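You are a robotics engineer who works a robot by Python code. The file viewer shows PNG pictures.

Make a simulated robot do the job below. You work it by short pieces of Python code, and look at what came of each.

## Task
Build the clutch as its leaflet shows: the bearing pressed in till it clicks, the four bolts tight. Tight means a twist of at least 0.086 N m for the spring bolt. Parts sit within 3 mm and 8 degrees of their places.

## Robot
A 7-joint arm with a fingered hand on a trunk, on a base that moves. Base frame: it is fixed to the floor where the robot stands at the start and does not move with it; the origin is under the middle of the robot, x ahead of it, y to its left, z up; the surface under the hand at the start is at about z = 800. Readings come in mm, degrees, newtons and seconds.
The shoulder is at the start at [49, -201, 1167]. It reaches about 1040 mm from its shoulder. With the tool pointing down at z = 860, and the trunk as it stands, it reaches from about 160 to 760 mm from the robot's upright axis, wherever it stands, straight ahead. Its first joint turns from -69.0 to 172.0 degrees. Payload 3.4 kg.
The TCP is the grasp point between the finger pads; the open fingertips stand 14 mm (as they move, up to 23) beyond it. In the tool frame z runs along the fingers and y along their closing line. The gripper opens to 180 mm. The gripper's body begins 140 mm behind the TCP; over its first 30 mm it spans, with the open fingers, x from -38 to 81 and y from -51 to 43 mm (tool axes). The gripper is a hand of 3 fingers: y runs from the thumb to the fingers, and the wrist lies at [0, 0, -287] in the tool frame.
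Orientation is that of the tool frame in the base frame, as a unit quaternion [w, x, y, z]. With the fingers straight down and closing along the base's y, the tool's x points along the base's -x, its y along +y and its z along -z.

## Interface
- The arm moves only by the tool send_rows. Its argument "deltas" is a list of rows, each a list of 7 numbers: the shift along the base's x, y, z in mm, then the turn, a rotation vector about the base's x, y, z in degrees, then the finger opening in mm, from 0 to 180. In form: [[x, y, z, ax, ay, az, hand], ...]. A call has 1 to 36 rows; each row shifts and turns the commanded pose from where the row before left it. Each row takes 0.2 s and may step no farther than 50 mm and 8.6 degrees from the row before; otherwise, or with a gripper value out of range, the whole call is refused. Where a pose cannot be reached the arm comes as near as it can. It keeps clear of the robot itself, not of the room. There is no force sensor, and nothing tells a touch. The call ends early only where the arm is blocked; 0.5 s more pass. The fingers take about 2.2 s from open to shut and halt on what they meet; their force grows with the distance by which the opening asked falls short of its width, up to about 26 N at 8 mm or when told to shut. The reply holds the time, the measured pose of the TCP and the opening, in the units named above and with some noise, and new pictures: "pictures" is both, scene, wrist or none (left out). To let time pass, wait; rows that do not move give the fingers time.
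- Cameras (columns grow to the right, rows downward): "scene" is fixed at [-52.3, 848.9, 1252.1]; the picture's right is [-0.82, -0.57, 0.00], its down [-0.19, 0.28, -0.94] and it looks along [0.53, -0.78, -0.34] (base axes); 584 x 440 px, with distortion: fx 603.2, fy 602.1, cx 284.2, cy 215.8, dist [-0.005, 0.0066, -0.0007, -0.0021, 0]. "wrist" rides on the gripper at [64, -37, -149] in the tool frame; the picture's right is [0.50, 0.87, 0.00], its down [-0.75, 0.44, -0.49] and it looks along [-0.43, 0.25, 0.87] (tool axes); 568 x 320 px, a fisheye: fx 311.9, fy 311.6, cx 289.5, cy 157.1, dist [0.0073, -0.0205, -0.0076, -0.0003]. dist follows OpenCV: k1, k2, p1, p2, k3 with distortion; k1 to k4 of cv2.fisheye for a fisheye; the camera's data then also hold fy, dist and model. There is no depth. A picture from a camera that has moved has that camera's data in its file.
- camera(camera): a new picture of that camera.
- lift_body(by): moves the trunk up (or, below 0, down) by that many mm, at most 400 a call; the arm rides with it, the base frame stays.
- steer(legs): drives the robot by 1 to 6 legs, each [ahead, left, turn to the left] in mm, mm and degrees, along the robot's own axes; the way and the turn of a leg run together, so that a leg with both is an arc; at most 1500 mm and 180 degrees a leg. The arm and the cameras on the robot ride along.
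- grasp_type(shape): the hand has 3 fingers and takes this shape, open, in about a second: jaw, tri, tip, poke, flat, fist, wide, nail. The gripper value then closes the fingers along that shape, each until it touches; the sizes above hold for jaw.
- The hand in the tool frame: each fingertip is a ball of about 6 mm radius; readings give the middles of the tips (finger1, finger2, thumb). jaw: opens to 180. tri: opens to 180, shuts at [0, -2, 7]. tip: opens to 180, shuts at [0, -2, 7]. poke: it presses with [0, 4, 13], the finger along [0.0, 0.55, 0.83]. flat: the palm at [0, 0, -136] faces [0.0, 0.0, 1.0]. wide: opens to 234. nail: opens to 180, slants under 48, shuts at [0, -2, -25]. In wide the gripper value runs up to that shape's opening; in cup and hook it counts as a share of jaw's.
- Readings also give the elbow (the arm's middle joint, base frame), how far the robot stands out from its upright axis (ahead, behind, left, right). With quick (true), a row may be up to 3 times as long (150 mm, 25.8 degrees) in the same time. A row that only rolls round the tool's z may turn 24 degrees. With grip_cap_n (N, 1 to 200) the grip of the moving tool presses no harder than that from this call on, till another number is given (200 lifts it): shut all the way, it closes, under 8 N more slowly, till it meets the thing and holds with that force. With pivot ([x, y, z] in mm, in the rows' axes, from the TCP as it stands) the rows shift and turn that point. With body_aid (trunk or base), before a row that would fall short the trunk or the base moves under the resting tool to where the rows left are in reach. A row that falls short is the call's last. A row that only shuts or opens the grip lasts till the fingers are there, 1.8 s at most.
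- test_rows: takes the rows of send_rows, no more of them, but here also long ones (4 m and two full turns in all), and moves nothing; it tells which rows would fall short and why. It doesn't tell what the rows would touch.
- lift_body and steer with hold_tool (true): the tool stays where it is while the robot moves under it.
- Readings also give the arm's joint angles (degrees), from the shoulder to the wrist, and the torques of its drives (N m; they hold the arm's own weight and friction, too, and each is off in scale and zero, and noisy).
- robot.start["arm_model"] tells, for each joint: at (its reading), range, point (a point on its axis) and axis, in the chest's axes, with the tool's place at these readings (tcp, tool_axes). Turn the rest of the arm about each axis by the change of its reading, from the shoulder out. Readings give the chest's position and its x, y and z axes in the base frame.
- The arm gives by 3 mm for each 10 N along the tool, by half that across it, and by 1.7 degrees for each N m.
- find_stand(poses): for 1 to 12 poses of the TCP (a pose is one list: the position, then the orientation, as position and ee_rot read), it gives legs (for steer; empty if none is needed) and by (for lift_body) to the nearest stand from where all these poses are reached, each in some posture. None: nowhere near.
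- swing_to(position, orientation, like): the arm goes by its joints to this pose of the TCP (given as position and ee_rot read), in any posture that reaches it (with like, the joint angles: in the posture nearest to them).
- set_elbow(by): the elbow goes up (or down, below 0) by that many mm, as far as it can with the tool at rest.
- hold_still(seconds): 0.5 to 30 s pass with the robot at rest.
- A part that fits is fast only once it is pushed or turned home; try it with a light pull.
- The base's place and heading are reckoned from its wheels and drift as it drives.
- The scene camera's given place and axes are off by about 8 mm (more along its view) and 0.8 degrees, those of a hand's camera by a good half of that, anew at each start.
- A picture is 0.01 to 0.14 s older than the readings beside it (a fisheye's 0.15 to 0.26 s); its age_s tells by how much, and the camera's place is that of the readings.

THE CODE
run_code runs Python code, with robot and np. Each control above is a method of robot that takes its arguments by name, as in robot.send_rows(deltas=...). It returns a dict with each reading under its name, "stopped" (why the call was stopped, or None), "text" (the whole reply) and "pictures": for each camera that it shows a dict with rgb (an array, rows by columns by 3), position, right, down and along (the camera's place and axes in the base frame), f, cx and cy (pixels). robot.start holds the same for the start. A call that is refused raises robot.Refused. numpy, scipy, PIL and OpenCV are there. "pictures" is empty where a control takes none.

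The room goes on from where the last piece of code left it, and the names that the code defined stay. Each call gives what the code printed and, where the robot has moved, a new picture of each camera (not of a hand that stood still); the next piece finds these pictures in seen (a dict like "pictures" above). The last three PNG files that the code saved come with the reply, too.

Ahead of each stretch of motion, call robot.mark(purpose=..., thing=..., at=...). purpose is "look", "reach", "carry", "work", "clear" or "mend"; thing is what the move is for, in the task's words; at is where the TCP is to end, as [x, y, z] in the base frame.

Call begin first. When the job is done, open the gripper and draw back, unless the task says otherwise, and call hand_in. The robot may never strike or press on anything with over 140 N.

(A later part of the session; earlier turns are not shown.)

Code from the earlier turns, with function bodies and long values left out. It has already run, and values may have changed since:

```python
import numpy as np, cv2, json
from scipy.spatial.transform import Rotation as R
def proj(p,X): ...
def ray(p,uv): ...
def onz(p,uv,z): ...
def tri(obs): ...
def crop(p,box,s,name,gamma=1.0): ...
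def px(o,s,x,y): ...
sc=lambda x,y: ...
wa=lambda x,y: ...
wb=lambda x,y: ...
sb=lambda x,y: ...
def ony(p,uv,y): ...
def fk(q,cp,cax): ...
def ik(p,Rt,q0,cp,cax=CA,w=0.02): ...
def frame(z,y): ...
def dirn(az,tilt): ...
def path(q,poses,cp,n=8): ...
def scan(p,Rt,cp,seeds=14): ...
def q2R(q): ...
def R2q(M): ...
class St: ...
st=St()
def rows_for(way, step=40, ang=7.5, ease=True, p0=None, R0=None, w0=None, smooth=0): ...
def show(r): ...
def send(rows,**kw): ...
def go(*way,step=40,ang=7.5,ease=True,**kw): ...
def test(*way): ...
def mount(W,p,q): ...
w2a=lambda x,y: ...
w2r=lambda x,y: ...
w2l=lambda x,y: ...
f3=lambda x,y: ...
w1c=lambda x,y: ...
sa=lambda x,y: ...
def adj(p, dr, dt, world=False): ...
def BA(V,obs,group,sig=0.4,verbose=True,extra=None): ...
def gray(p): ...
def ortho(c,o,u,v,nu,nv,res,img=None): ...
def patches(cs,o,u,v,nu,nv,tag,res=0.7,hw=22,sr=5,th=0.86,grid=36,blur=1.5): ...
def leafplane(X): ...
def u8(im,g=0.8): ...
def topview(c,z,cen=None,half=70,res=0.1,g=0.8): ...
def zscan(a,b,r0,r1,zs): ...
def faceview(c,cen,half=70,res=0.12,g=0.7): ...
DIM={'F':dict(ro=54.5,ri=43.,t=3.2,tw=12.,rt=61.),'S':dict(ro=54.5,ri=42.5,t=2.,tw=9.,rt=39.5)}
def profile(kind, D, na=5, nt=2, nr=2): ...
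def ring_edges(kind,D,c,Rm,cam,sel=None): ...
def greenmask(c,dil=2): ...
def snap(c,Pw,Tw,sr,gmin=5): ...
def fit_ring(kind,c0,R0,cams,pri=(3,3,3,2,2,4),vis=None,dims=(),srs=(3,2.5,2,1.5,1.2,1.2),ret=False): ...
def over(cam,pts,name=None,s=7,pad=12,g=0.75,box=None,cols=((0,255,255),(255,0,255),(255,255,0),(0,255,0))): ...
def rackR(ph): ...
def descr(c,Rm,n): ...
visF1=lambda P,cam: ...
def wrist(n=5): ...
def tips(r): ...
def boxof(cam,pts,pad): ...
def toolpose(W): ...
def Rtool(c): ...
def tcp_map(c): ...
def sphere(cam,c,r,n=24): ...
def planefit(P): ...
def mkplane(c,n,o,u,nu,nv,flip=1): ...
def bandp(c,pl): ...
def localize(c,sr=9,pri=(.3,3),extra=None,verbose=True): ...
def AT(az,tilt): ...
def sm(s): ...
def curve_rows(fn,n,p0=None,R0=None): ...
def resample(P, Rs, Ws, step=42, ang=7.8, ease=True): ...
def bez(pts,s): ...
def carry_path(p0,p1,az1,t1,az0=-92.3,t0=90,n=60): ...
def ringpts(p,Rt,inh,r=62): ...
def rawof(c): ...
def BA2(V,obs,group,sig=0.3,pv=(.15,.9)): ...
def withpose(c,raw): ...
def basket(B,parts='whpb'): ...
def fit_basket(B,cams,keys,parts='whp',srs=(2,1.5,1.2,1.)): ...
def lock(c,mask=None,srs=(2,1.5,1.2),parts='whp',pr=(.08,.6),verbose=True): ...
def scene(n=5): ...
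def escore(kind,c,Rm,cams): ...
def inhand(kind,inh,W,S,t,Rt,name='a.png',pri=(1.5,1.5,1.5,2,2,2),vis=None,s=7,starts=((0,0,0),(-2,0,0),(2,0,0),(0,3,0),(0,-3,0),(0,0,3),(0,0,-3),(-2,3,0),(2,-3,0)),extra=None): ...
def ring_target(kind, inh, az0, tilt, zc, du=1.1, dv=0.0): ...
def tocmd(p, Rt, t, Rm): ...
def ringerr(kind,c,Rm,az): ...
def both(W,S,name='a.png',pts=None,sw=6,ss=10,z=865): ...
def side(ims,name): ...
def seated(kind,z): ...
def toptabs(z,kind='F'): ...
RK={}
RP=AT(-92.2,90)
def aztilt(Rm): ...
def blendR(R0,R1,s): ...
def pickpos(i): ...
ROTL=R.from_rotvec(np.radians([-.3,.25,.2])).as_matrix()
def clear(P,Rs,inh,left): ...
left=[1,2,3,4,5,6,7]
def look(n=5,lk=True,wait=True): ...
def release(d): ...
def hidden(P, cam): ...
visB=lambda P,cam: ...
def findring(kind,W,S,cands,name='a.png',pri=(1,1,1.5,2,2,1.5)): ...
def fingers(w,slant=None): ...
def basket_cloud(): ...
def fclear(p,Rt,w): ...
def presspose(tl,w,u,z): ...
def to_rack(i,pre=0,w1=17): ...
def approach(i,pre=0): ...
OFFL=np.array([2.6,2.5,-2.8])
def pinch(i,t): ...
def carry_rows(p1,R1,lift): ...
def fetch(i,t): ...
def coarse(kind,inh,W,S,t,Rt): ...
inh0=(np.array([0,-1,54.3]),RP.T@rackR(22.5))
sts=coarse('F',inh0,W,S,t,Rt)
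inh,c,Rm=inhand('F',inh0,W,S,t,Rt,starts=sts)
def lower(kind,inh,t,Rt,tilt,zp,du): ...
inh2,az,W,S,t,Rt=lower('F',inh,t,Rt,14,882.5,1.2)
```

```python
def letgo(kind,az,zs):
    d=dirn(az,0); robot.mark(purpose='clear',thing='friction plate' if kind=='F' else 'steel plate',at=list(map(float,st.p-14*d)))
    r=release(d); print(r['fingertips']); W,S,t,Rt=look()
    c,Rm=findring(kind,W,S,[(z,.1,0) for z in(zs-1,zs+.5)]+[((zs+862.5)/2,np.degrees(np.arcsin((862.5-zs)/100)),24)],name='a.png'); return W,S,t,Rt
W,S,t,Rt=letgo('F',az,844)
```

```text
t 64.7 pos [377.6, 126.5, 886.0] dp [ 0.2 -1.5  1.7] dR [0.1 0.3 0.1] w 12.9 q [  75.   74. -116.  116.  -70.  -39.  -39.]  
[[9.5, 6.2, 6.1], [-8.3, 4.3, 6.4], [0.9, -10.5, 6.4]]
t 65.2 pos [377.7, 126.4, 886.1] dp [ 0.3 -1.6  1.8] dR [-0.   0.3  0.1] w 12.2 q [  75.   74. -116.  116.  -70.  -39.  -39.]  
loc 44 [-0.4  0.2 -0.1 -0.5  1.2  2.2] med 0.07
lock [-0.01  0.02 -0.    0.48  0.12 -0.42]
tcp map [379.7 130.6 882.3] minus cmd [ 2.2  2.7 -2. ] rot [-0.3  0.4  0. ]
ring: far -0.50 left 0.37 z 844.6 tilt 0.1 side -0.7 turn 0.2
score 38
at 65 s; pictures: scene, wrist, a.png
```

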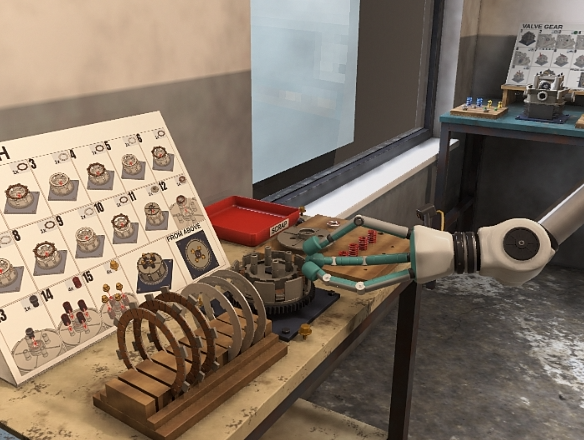

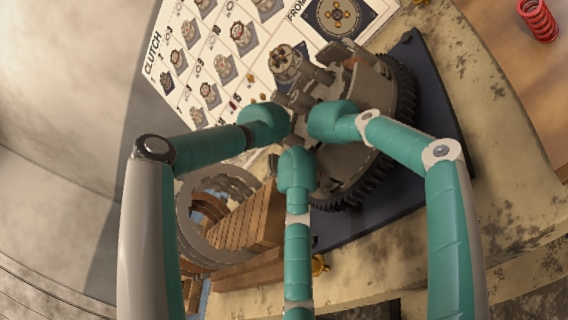

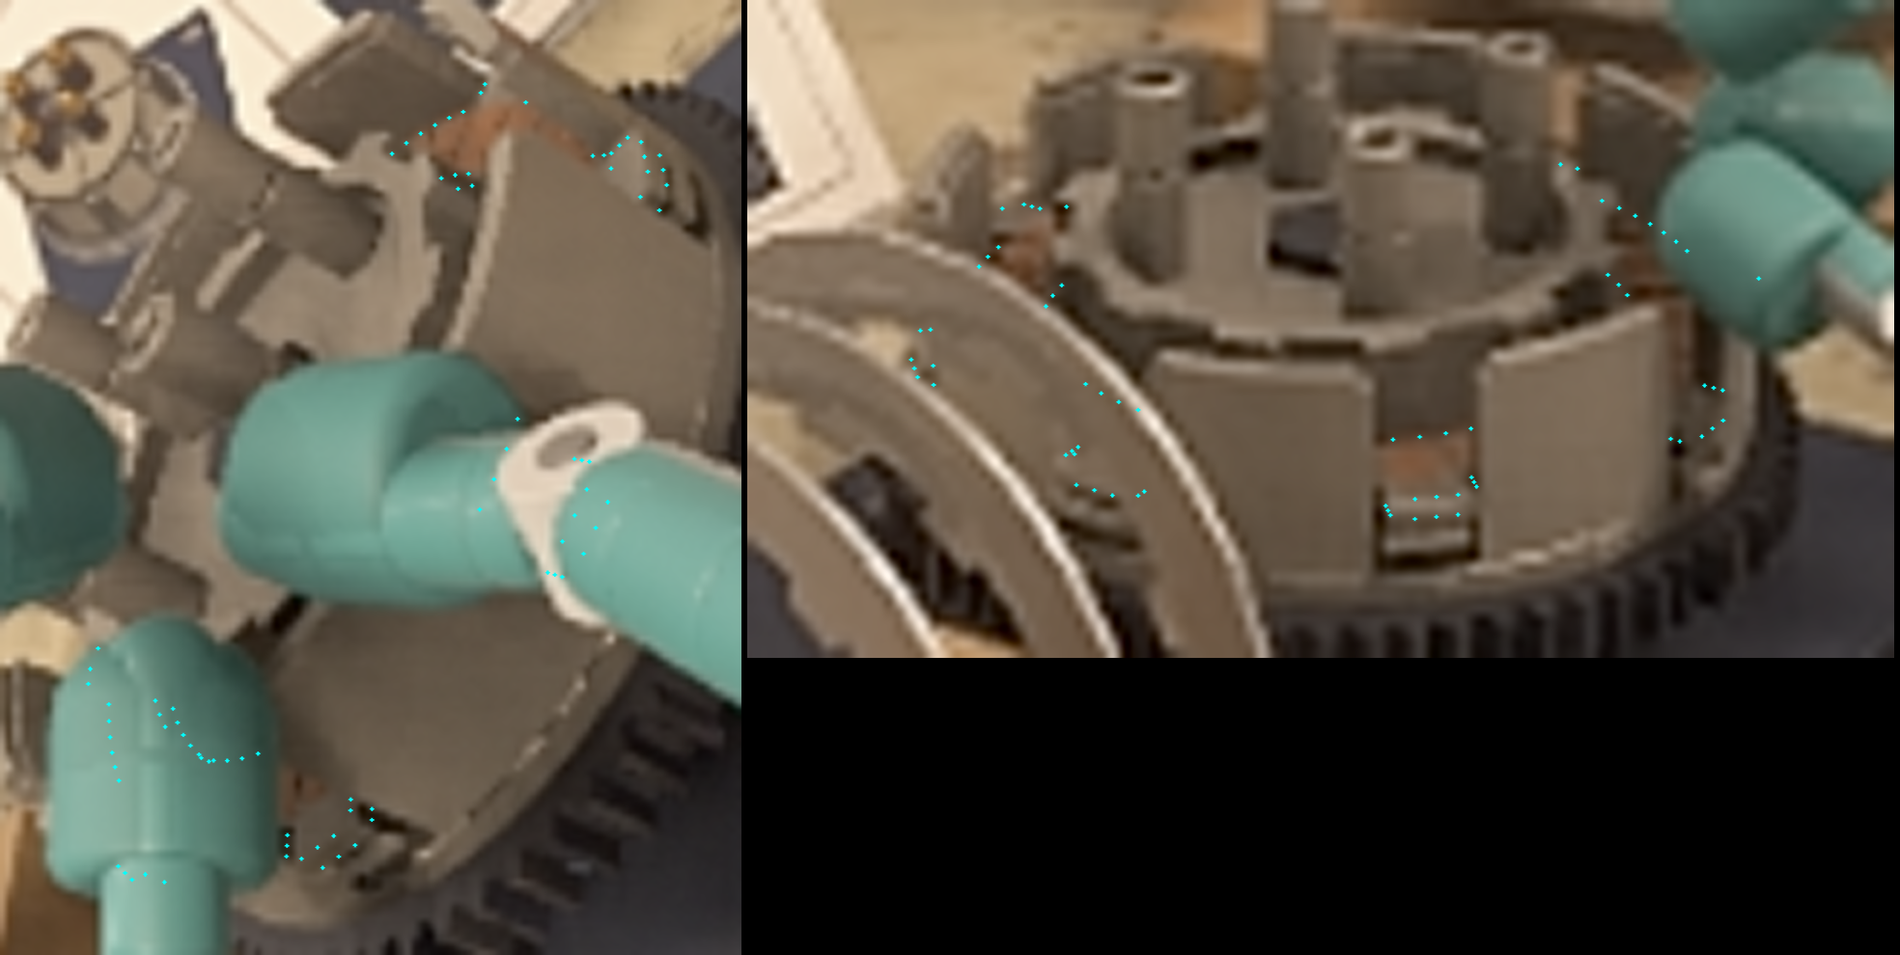

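```python
OFF=np.array([1.95,2.0,-2.7])
def fetch(i,pre=0):
    kind='F' if i<5 else 'S'; nm='friction plate' if i<5 else 'steel plate'
    robot.mark(purpose='reach',thing=nm,at=list(map(float,pickpos(i)-OFF)))
    rows=to_rack(i,pre,18); w=rows[-1][6]; rows+=[[0,0,-6,0,0,0,w],[0,0,-7,0,0,0,w],[0,0,-7,0,0,0,w],[0,0,0,0,0,0,w],[0,-.8,0,0,0,0,0],[0,0,0,0,0,0,0],[0,0,0,0,0,0,0]]
    tx=robot.test_rows(deltas=rows)['text']; assert 'every row' in tx,tx
    r=send(rows); print(r['fingertips']); assert r['width']<6
    W,S,t,Rt=look(lk=False,wait=False)
    c,Rm,_,sco=fit_ring(kind,RK[i][0]+[0,0,2],RK[i][1],[W,S],pri=(1,1,1.5,2,2,1),vis=visF1,srs=(3,2,1.5,1.2)); e=(c-t)@Rt; print('pinched: centre in tool',e,round(sco))
    side([over(cm,[ring_edges(kind,DIM[kind],c,Rm,cm)[0]],s=4,pad=20) for cm in(W,S)],'b.png')
    assert 51<e[2]<58 and abs(e[0])<3 and abs(e[1]+1)<4
    left.remove(i)
    inh=(np.array([0,-1,54.3]),RP.T@rackR(22.5))
    p,Rt_,az=ring_target(kind,inh,24,12,897,du=1.8); rows,P,Rs=carry_rows(p-OFFL,ROTL.T@Rt_,128 if i<5 else 122); clear(P,Rs,inh,left)
    tx=robot.test_rows(deltas=rows)['text']; assert 'every row' in tx,tx
    robot.mark(purpose='carry',thing=nm,at=list(map(float,p-OFFL-[0,0,25])))
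    r=send(rows); print(len(rows),r['fingertips'])
    W,S,t,Rt=look(); inh,c,Rm=inhand(kind,inh,W,S,t,Rt,starts=coarse(kind,inh,W,S,t,Rt)); ringerr(kind,c,Rm,az)
    return inh,W,S,t,Rt
inh,W,S,t,Rt=fetch(7)
```

```text
finger clearance to plates 12.5
t 71.7 pos [402.0, 294.4, 924.0] dp [ 0.4 -1.1 -0.3] dR [0.1 0.2 0.1] w 1.8 q [104.  24. -94.  94.  98. -89. -18.]  
[[3.6, 2.8, 7.4], [-3.3, 3.1, 6.0], [0.1, -5.2, 6.1]]
loc 39 [-0.  -0.  -0.1  0.4  0.8  0.4] med 0.05
tcp map [403.5 298.2 921.8] minus cmd [ 1.9  2.8 -2.6] rot [0.1 0.3 0.1]
pinched: centre in tool [-0.1 -1.5 56. ] 92
clear of plates 24, of post axes 20
t 76.9 pos [390.5, 131.0, 911.2] dp [ 0.4 -2.6  1.1] dR [-0.2  0.3 -0.2] w 2.0 q [  82.   75. -118.  119.  -57.  -33.  -48.]  
23 [[3.6, 2.8, 7.4], [-2.9, 3.9, 6.5], [-0.5, -4.4, 4.9]]
t 77.4 pos [391.4, 131.0, 911.2] dp [ 1.3 -2.6  1.1] dR [-0.1  0.3 -0.1] w 2.0 q [  82.   75. -118.  119.  -57.  -33.  -48.]  
loc 51 [-0.1 -0.2  0.   0.4  1.  -0.4] med 0.08
lock [ 0.01  0.02  0.   -0.01  0.23  0.28]
tcp map [393.6 135.7 907.9] minus cmd [ 3.4  2.1 -2.2] rot [-0.2  0.2 -0.1]
in hand: centre [-0.1 -2.9 54.6] sag -2.2 roll 0.4 phase 23.0 score 165
ring: far 3.12 left -0.90 z 899.6 tilt 9.7 side 0.3 turn -0.7
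at 77 s; pictures: scene, wrist, b.png, a.png
```

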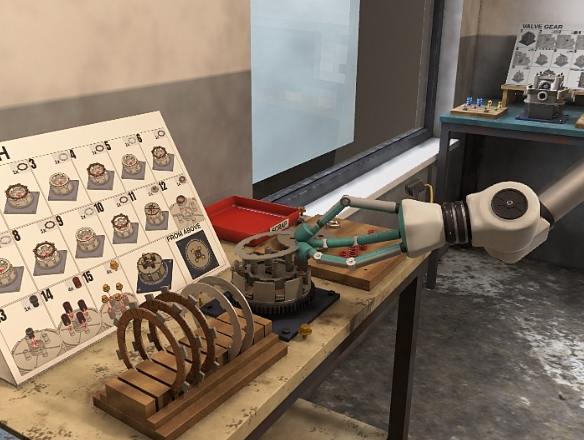

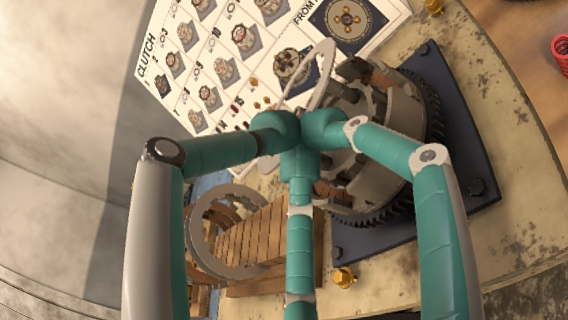

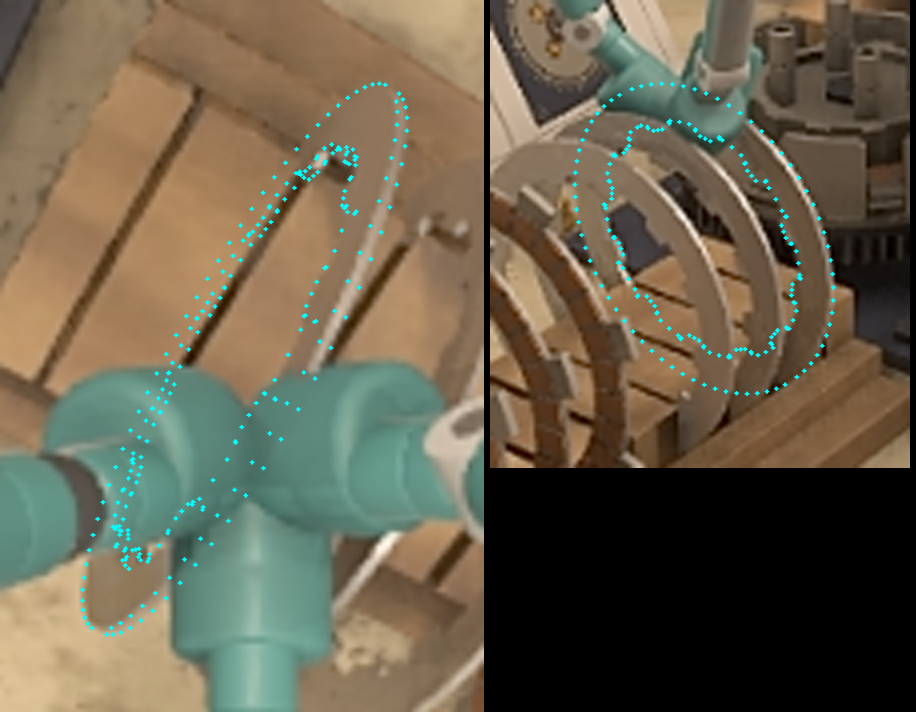

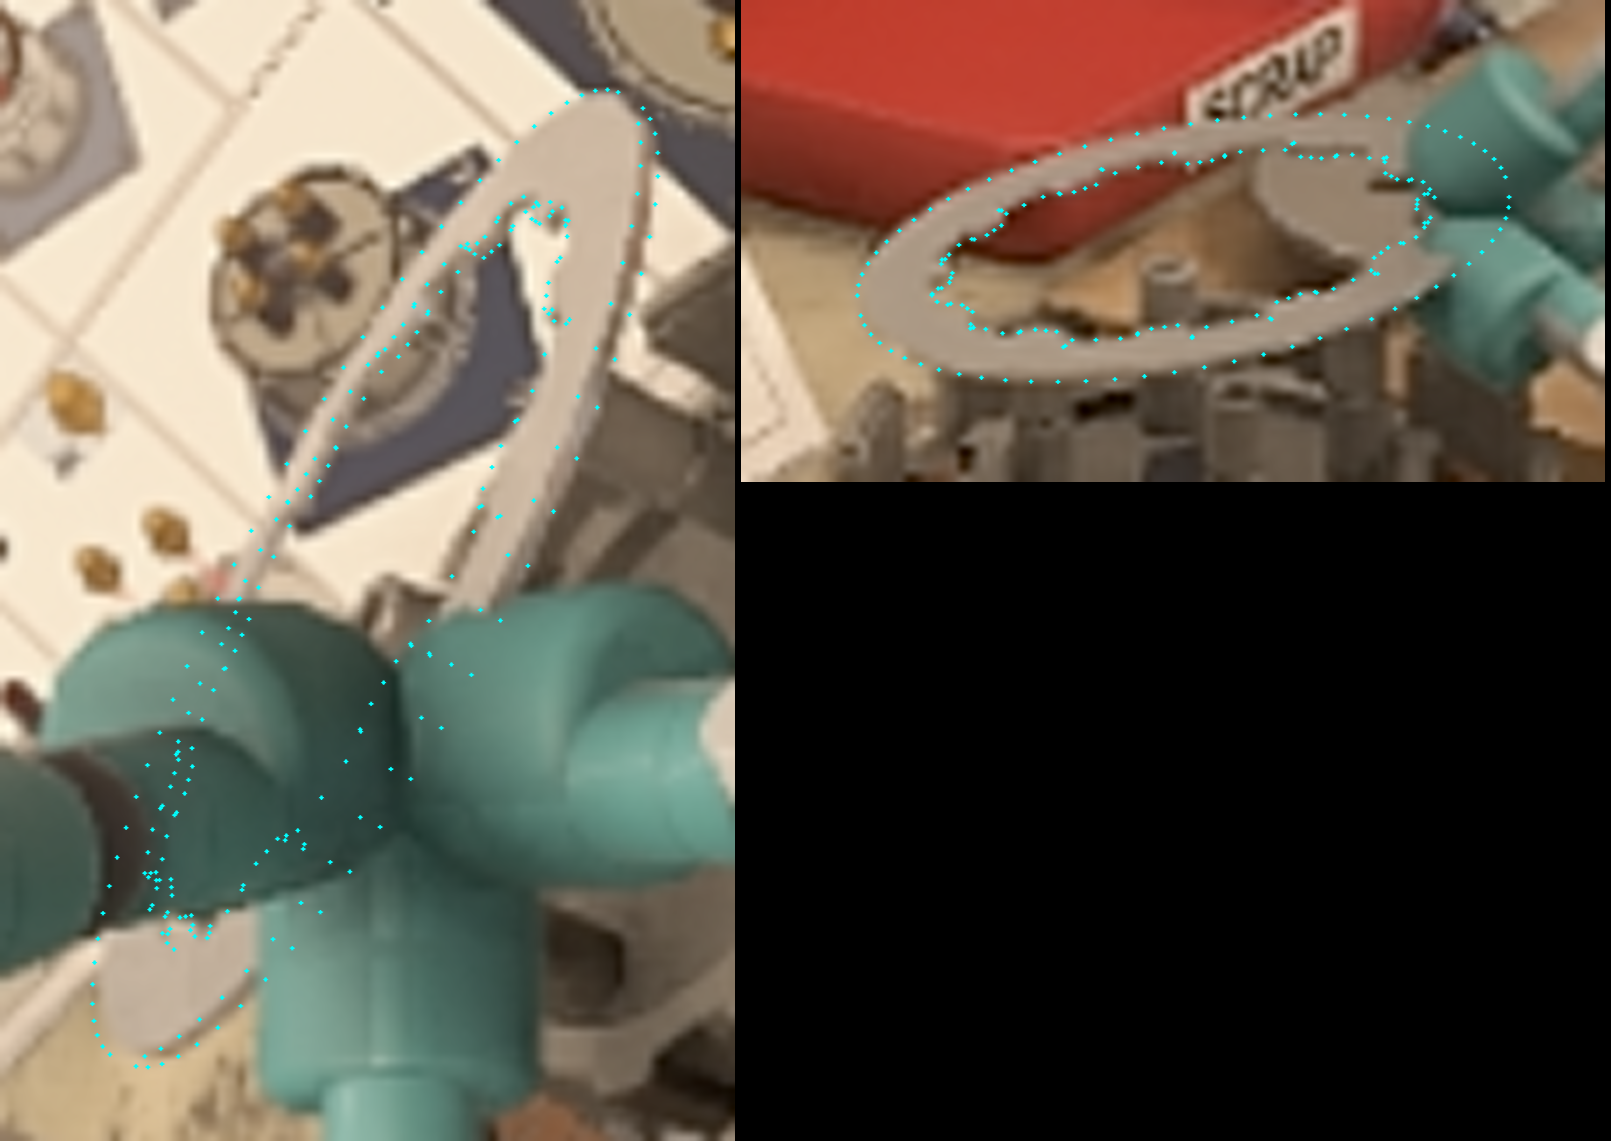

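```python
inh2,az,W,S,t,Rt=lower('S',inh,t,Rt,15.5,880.7,1.5)
```

```text
t 78.7 pos [390.8, 132.1, 883.1] dp [ 1.2 -1.5 -0.7] dR [-0.1  0.2 -0.1] w 2.0 q [  83.   74. -119.  119.  -49.  -30.  -54.]  
[[3.6, 2.8, 7.4], [-2.9, 3.9, 6.5], [-0.5, -4.4, 4.9]]
t 79.2 pos [390.6, 132.3, 883.0] dp [ 1.  -1.3 -0.8] dR [-0.1  0.2 -0.1] w 2.0 q [  83.   74. -119.  119.  -49.  -30.  -54.]  
loc 49 [-0.1 -0.  -0.   0.7  1.1 -0.1] med 0.08
lock [ 0.   -0.01 -0.01  0.13 -0.01 -0.23]
tcp map [392.9 136.  881.2] minus cmd [ 3.3  2.4 -2.7] rot [-0.2  0.3 -0.2]
in hand: centre [-0.4 -2.8 55.2] sag -2.4 roll 0.3 phase 22.4 score 146
ring: far 1.99 left 0.52 z 867.0 tilt 15.3 side -0.2 turn 0.5
ring: far 1.48 left 0.29 z 867.3 tilt 15.6 side -0.1 turn -0.0
at 79 s; pictures: scene, wrist, a.png
```

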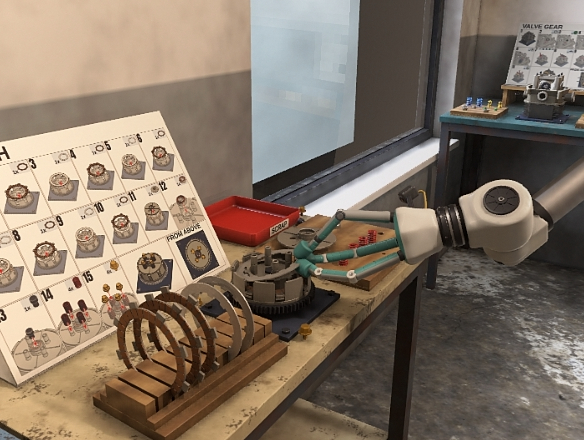

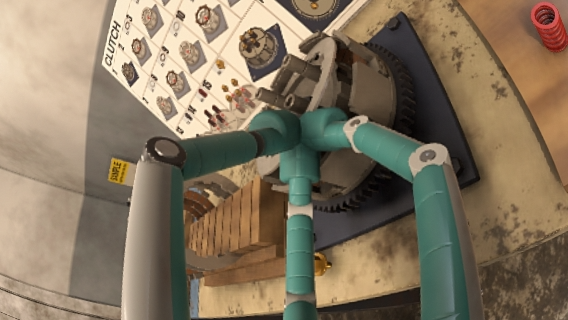

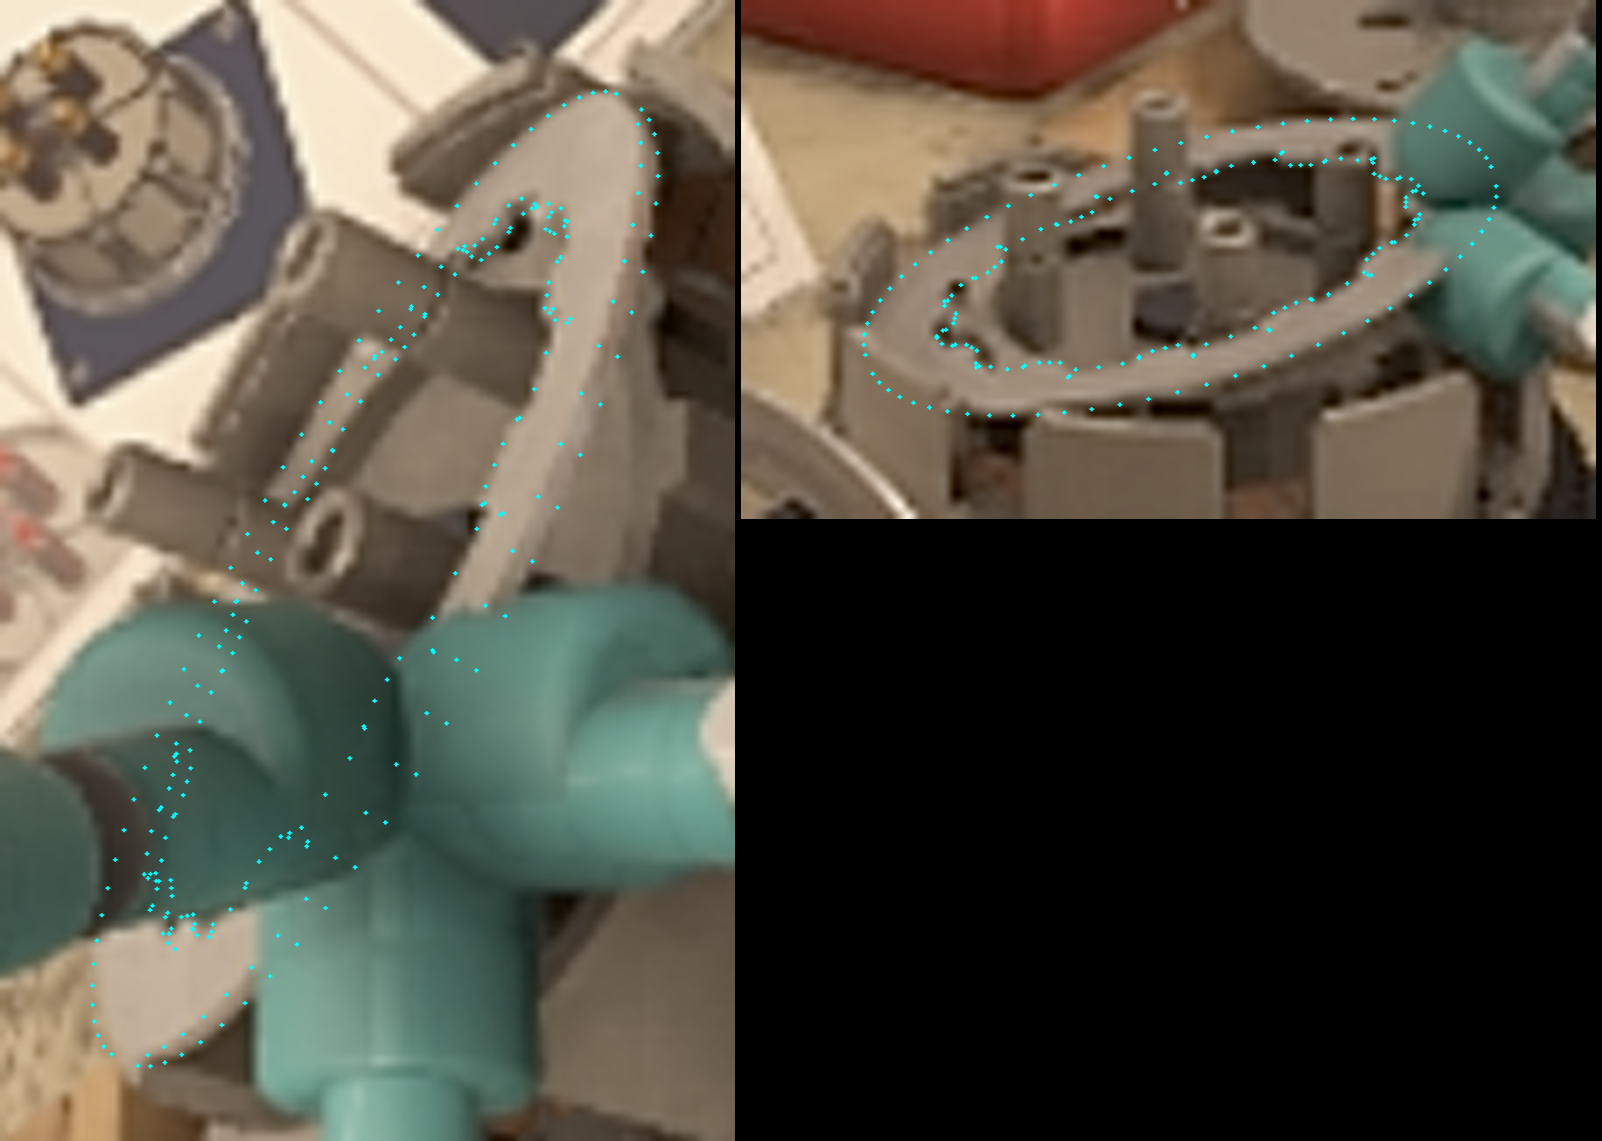

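```python
W,S,t,Rt=letgo('S',az,846.7)
```

```text
t 81.6 pos [377.9, 126.6, 883.7] dp [ 1.  -1.1 -0.1] dR [-0.1  0.1 -0.2] w 10.9 q [  82.   76. -119.  120.  -51.  -29.  -53.]  
[[9.8, 6.1, 7.5], [-9.8, 6.2, 7.0], [0.1, -12.4, 6.9]]
t 82.1 pos [377.9, 126.5, 883.8] dp [ 1.  -1.2 -0. ] dR [-0.1  0.1 -0.2] w 12.1 q [  82.   76. -119.  120.  -51.  -29.  -53.]  
loc 46 [-0.2  0.1 -0.1  0.2  1.3  1.7] med 0.08
lock [-0.02 -0.01  0.    0.23  0.08 -0.28]
tcp map [379.6 130.1 881.4] minus cmd [ 2.7  2.4 -2.4] rot [-0.3  0.2 -0.2]
ring: far 0.40 left 0.17 z 853.5 tilt 9.5 side 0.6 turn 1.6
score 42
at 82 s; pictures: scene, wrist, a.png
```

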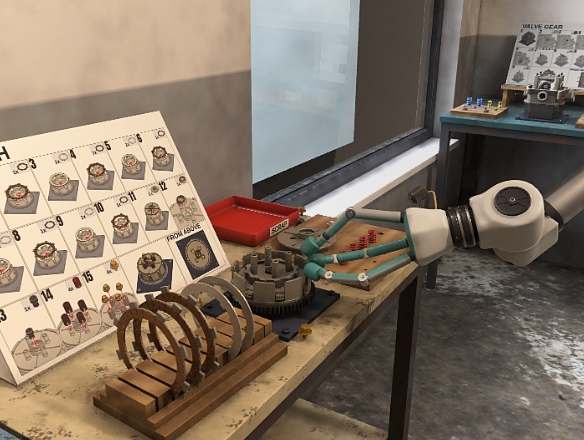

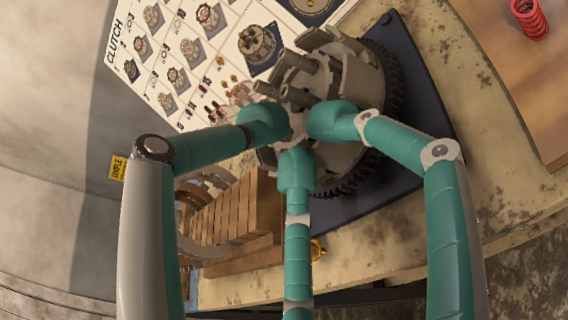

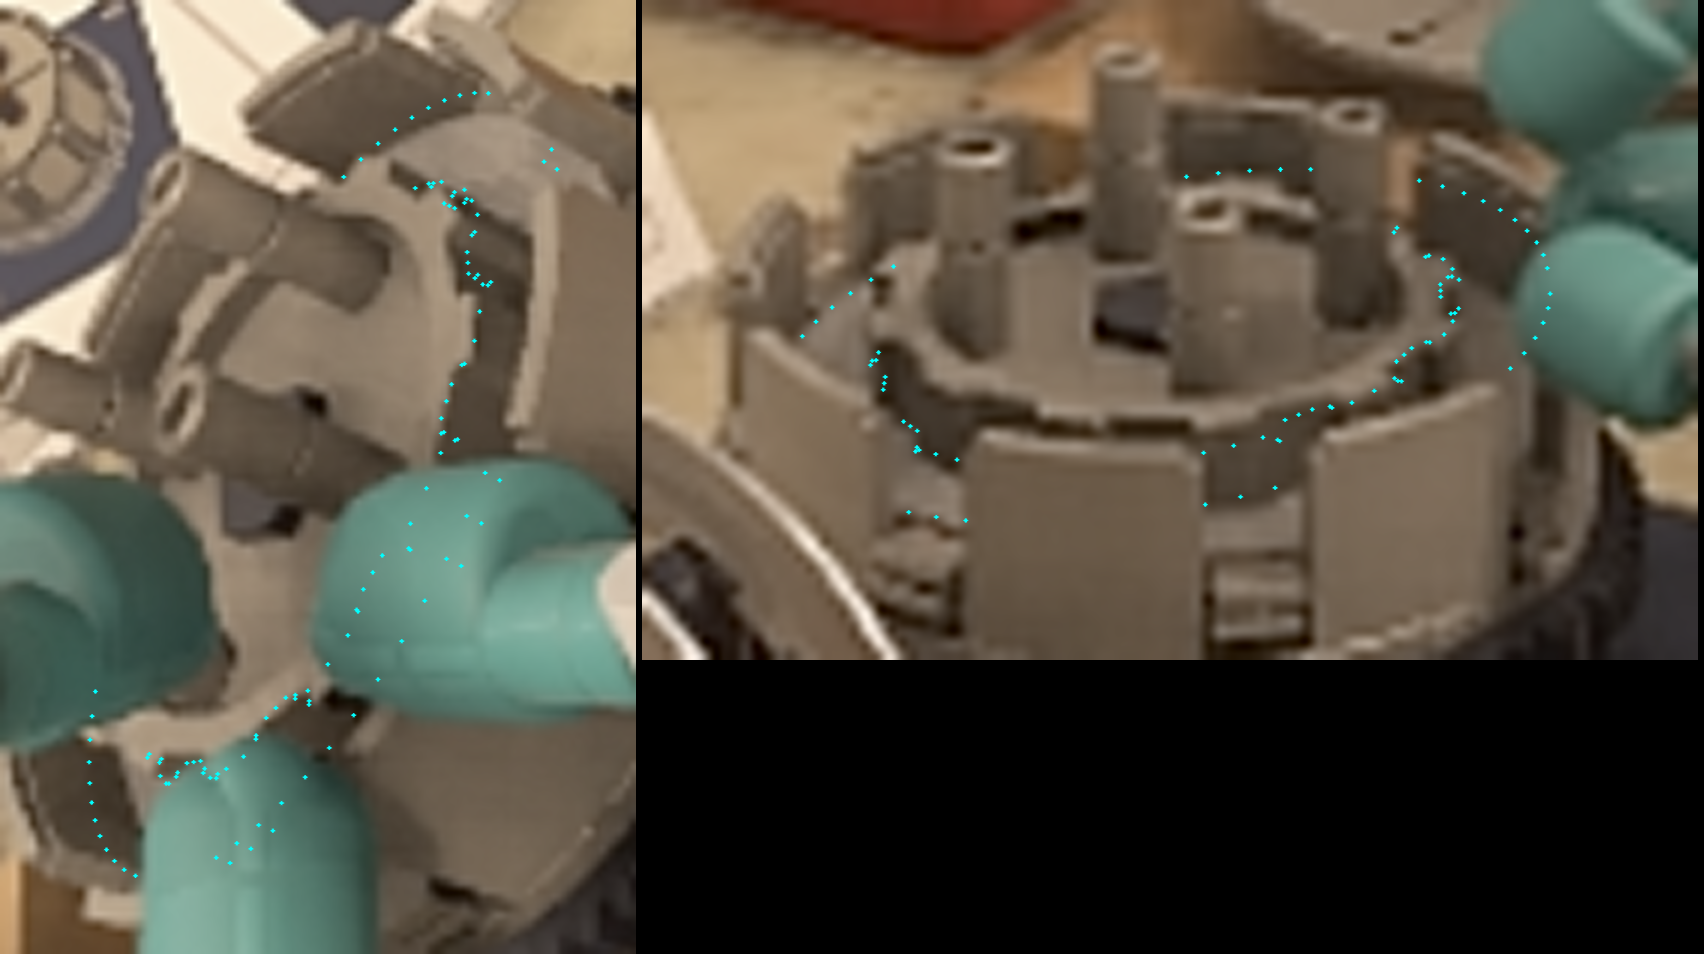

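```python
c,Rm=findring('S',W,S,[(z,.1,0) for z in(846,847.3)],name='c.png')
assert abs(c[2]-846.7)<1.5
def letgo(kind,az,zs):
    d=dirn(az,0); robot.mark(purpose='clear',thing='friction plate' if kind=='F' else 'steel plate',at=list(map(float,st.p-14*d)))
    r=release(d); print(r['fingertips']); W,S,t,Rt=look()
    c,Rm=findring(kind,W,S,[(z,.1,0) for z in(zs-.7,zs+.7)],name='a.png'); return W,S,t,Rt
inh,W,S,t,Rt=fetch(3)
```

```text
ring: far -0.53 left 0.50 z 846.5 tilt 0.7 side 0.4 turn -0.0
score 37
finger clearance to plates 7.1
t 88.2 pos [406.0, 391.3, 930.7] dp [0.6 0.1 0.6] dR [ 0.5  0.1 -0.2] w 2.3 q [100.  11. -89.  84.  95. -92. -15.]  
[[1.8, 2.6, 6.3], [-0.8, 3.0, 4.6], [0.0, -6.0, 5.9]]
loc 40 [-0.  -0.1  0.   0.2  0.4 -0.2] med 0.08
tcp map [407.1 394.2 927.5] minus cmd [ 1.7  3.  -2.6] rot [ 0.3  0.1 -0.2]
pinched: centre in tool [-0.6 -1.9 55. ] 150
clear of plates 24, of post axes 21
t 93.5 pos [390.2, 132.1, 910.2] dp [ 0.1 -1.5  0.1] dR [-0.   0.2  0. ] w 1.1 q [  82.   75. -117.  120.  -56.  -33.  -48.]  
23 [[7.1, -1.6, 6.1], [3.7, 2.1, 4.8], [0.0, -6.0, 5.9]]
t 94.0 pos [390.4, 132.5, 910.3] dp [ 0.3 -1.1  0.2] dR [-0.2  0.3  0.1] w 1.1 q [  82.   75. -117.  120.  -57.  -33.  -48.]  
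loc 50 [-0.2 -0.   0.   0.2  1.5  1.2] med 0.08
lock [ 0.01  0.01 -0.   -0.06  0.08  0.19]
tcp map [392.7 136.3 907.1] minus cmd [ 2.6  2.6 -3. ] rot [-0.4  0.3  0.1]
in hand: centre [-1.1  7.2 53. ] sag 13.3 roll -8.7 phase 22.8 score 92
ring: far -1.16 left 1.15 z 889.0 tilt 25.2 side -8.7 turn -1.7
at 94 s; pictures: scene, wrist, c.png, b.png, a.png
```

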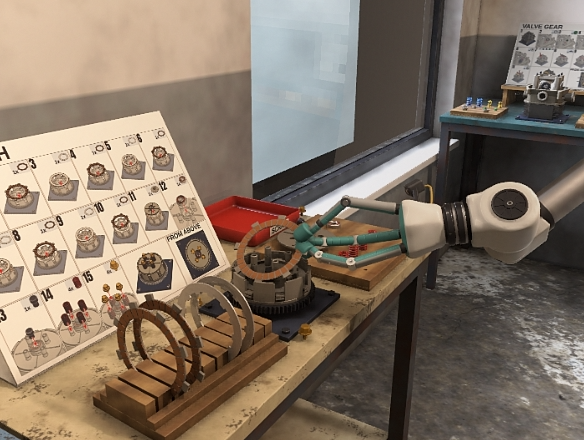

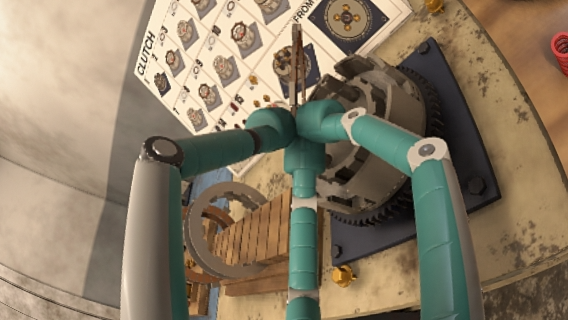

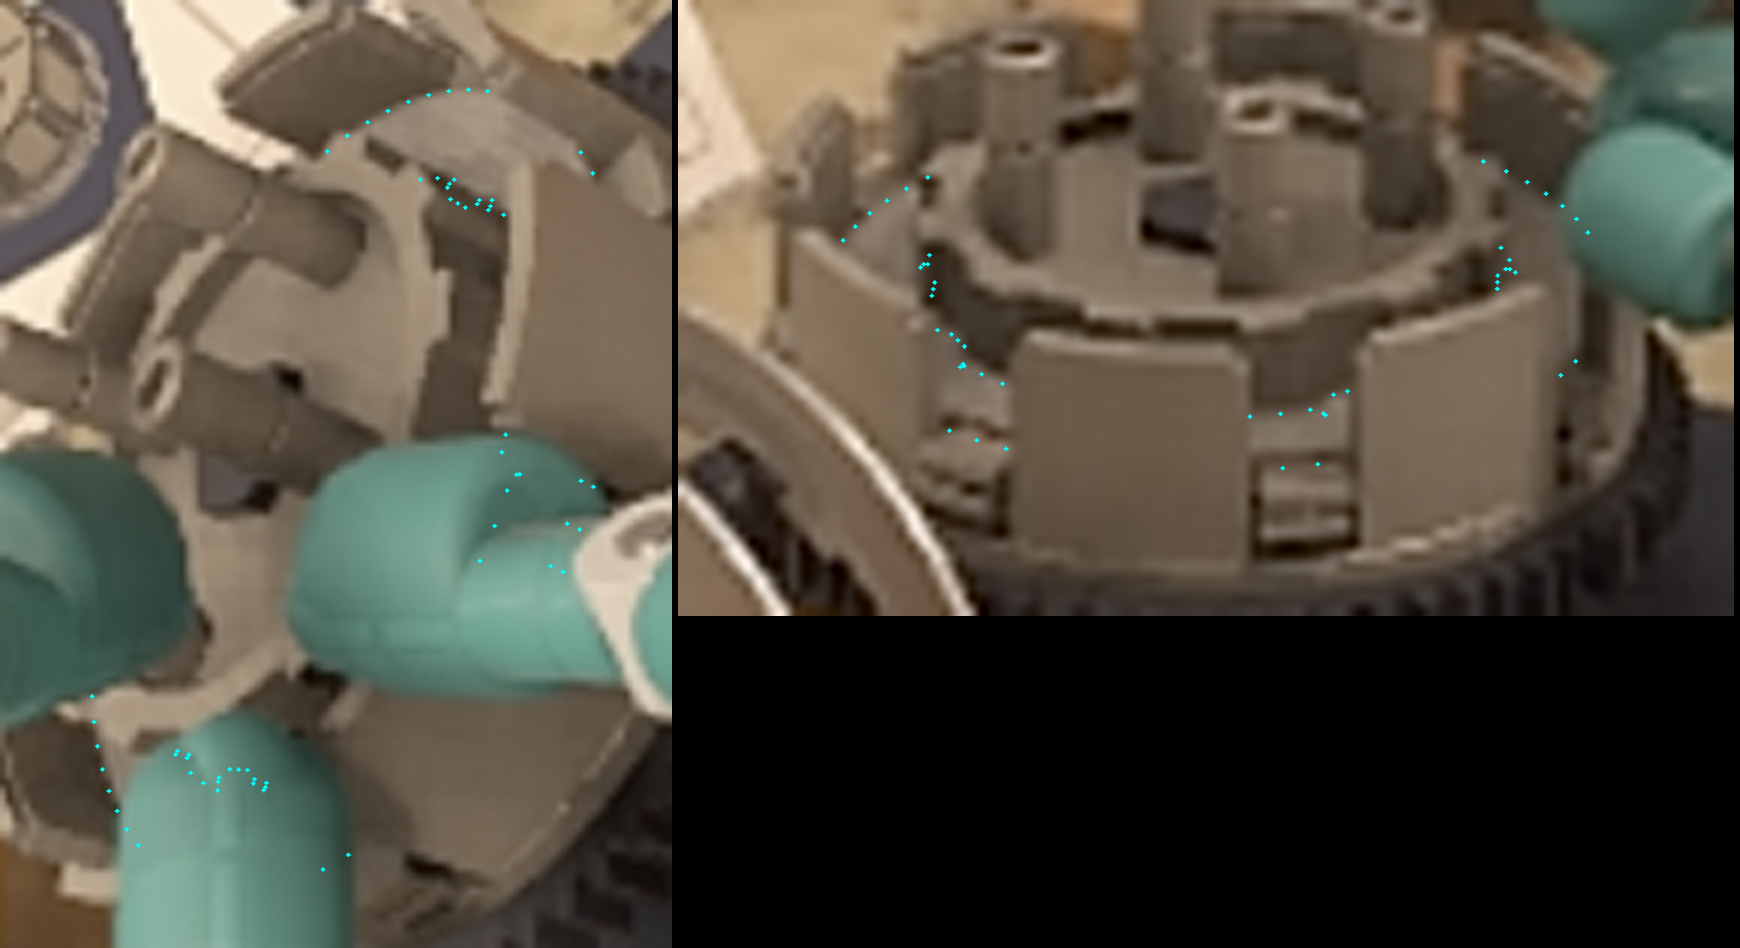

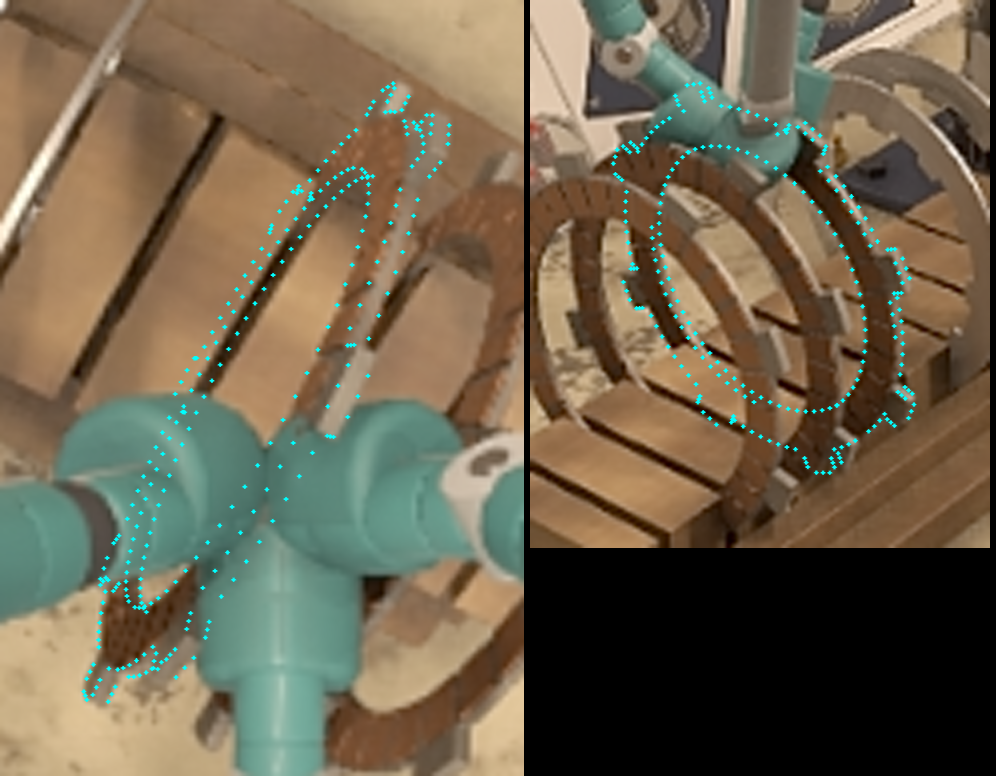

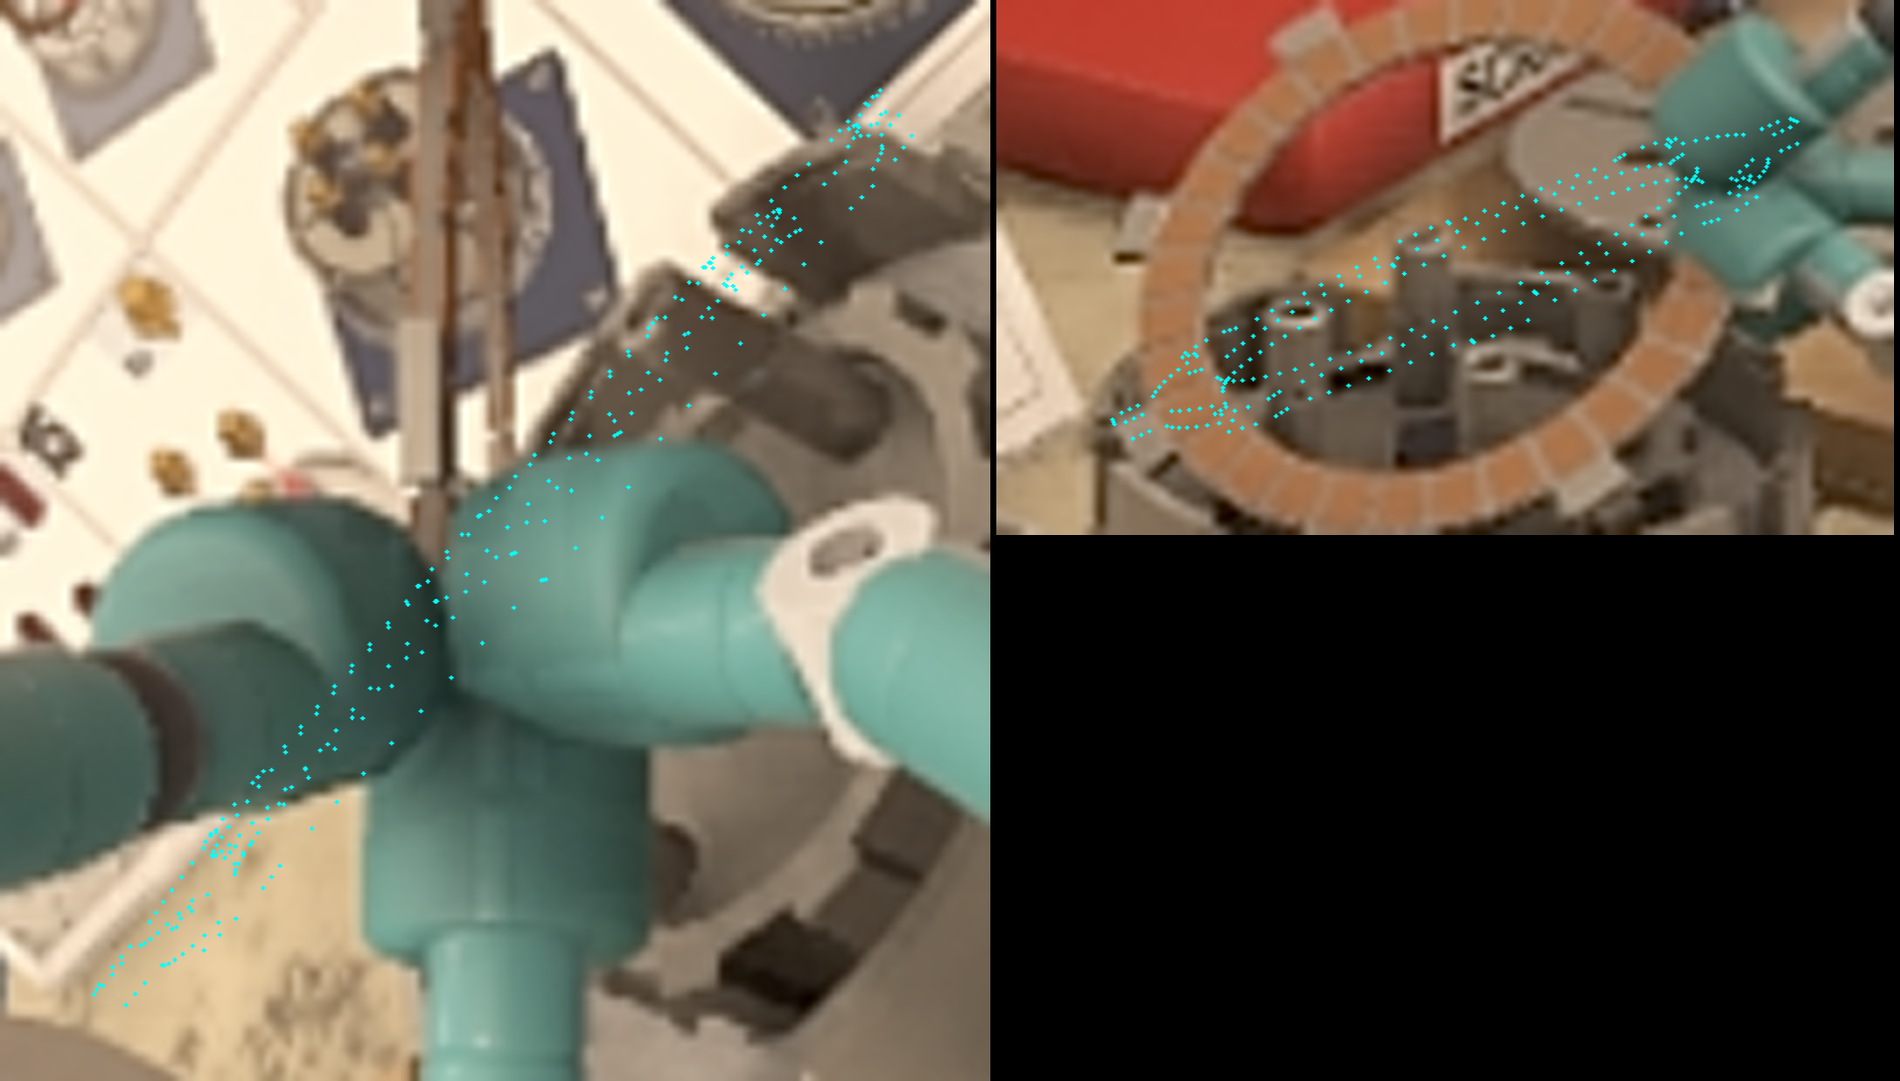

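```python
def coarse(kind,inh,W,S,t,Rt,sgs=np.arange(-6,15,1.5),ros=np.arange(-9,10,3.),dys=(-1.5,0)):
    pv=np.array([0,-1,6.]); out=[]
    for sg in sgs:
        for ro in ros:
            for dy in dys:
                Q=R.from_rotvec(np.radians([-sg,0,ro])).as_matrix(); c0=Q@(inh[0]-pv)+pv+[0,dy,0]
                out.append((escore(kind,t+Rt@c0,Rt@Q@inh[1],[W,S]),dy,sg,ro))
    out.sort(reverse=True); return [o[1:] for o in out[:6]]
sts=coarse('F',inh0,W,S,t,Rt,np.arange(-8,9,2.),np.arange(-42,-17,3.),(-4,-2,0)); print(np.array(sts))
inh,c,Rm=inhand('F',inh0,W,S,t,Rt,starts=sts,pri=(2.5,2.5,2.5,3,3,3)); ringerr('F',c,Rm,24)
q=ringpts(t,Rt,inh); print('lowest',q[q[:,2].argmin()]); T=np.array(st.last['fingertips'])@Rt.T+t
print([(np.linalg.norm(((a-c)@Rm)[:2]).round(1),((a-c)@Rm)[2].round(1)) for a in T],st.last['fingertips'])
```

```text
[[ -2.   2. -27.]
 [  0.   4. -33.]
 [  0.   4. -30.]
 [ -2.   6. -33.]
 [  0.   6. -33.]
 [  0.   6. -30.]]
in hand: centre [ 0.6  3.  55. ] sag 5.1 roll 32.7 phase 16.7 score 186
ring: far 1.71 left -0.53 z 892.6 tilt 15.0 side 32.8 turn 7.8
lowest [434.9 207.  855.7]
[(np.float64(49.9), np.float64(3.4)), (np.float64(50.0), np.float64(5.4)), (np.float64(49.8), np.float64(-3.5))] [[6.2, -1.8, 5.6], [3.7, 2.1, 4.8], [0.0, -6.0, 5.9]]
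at 94 s; pictures: a.png
```

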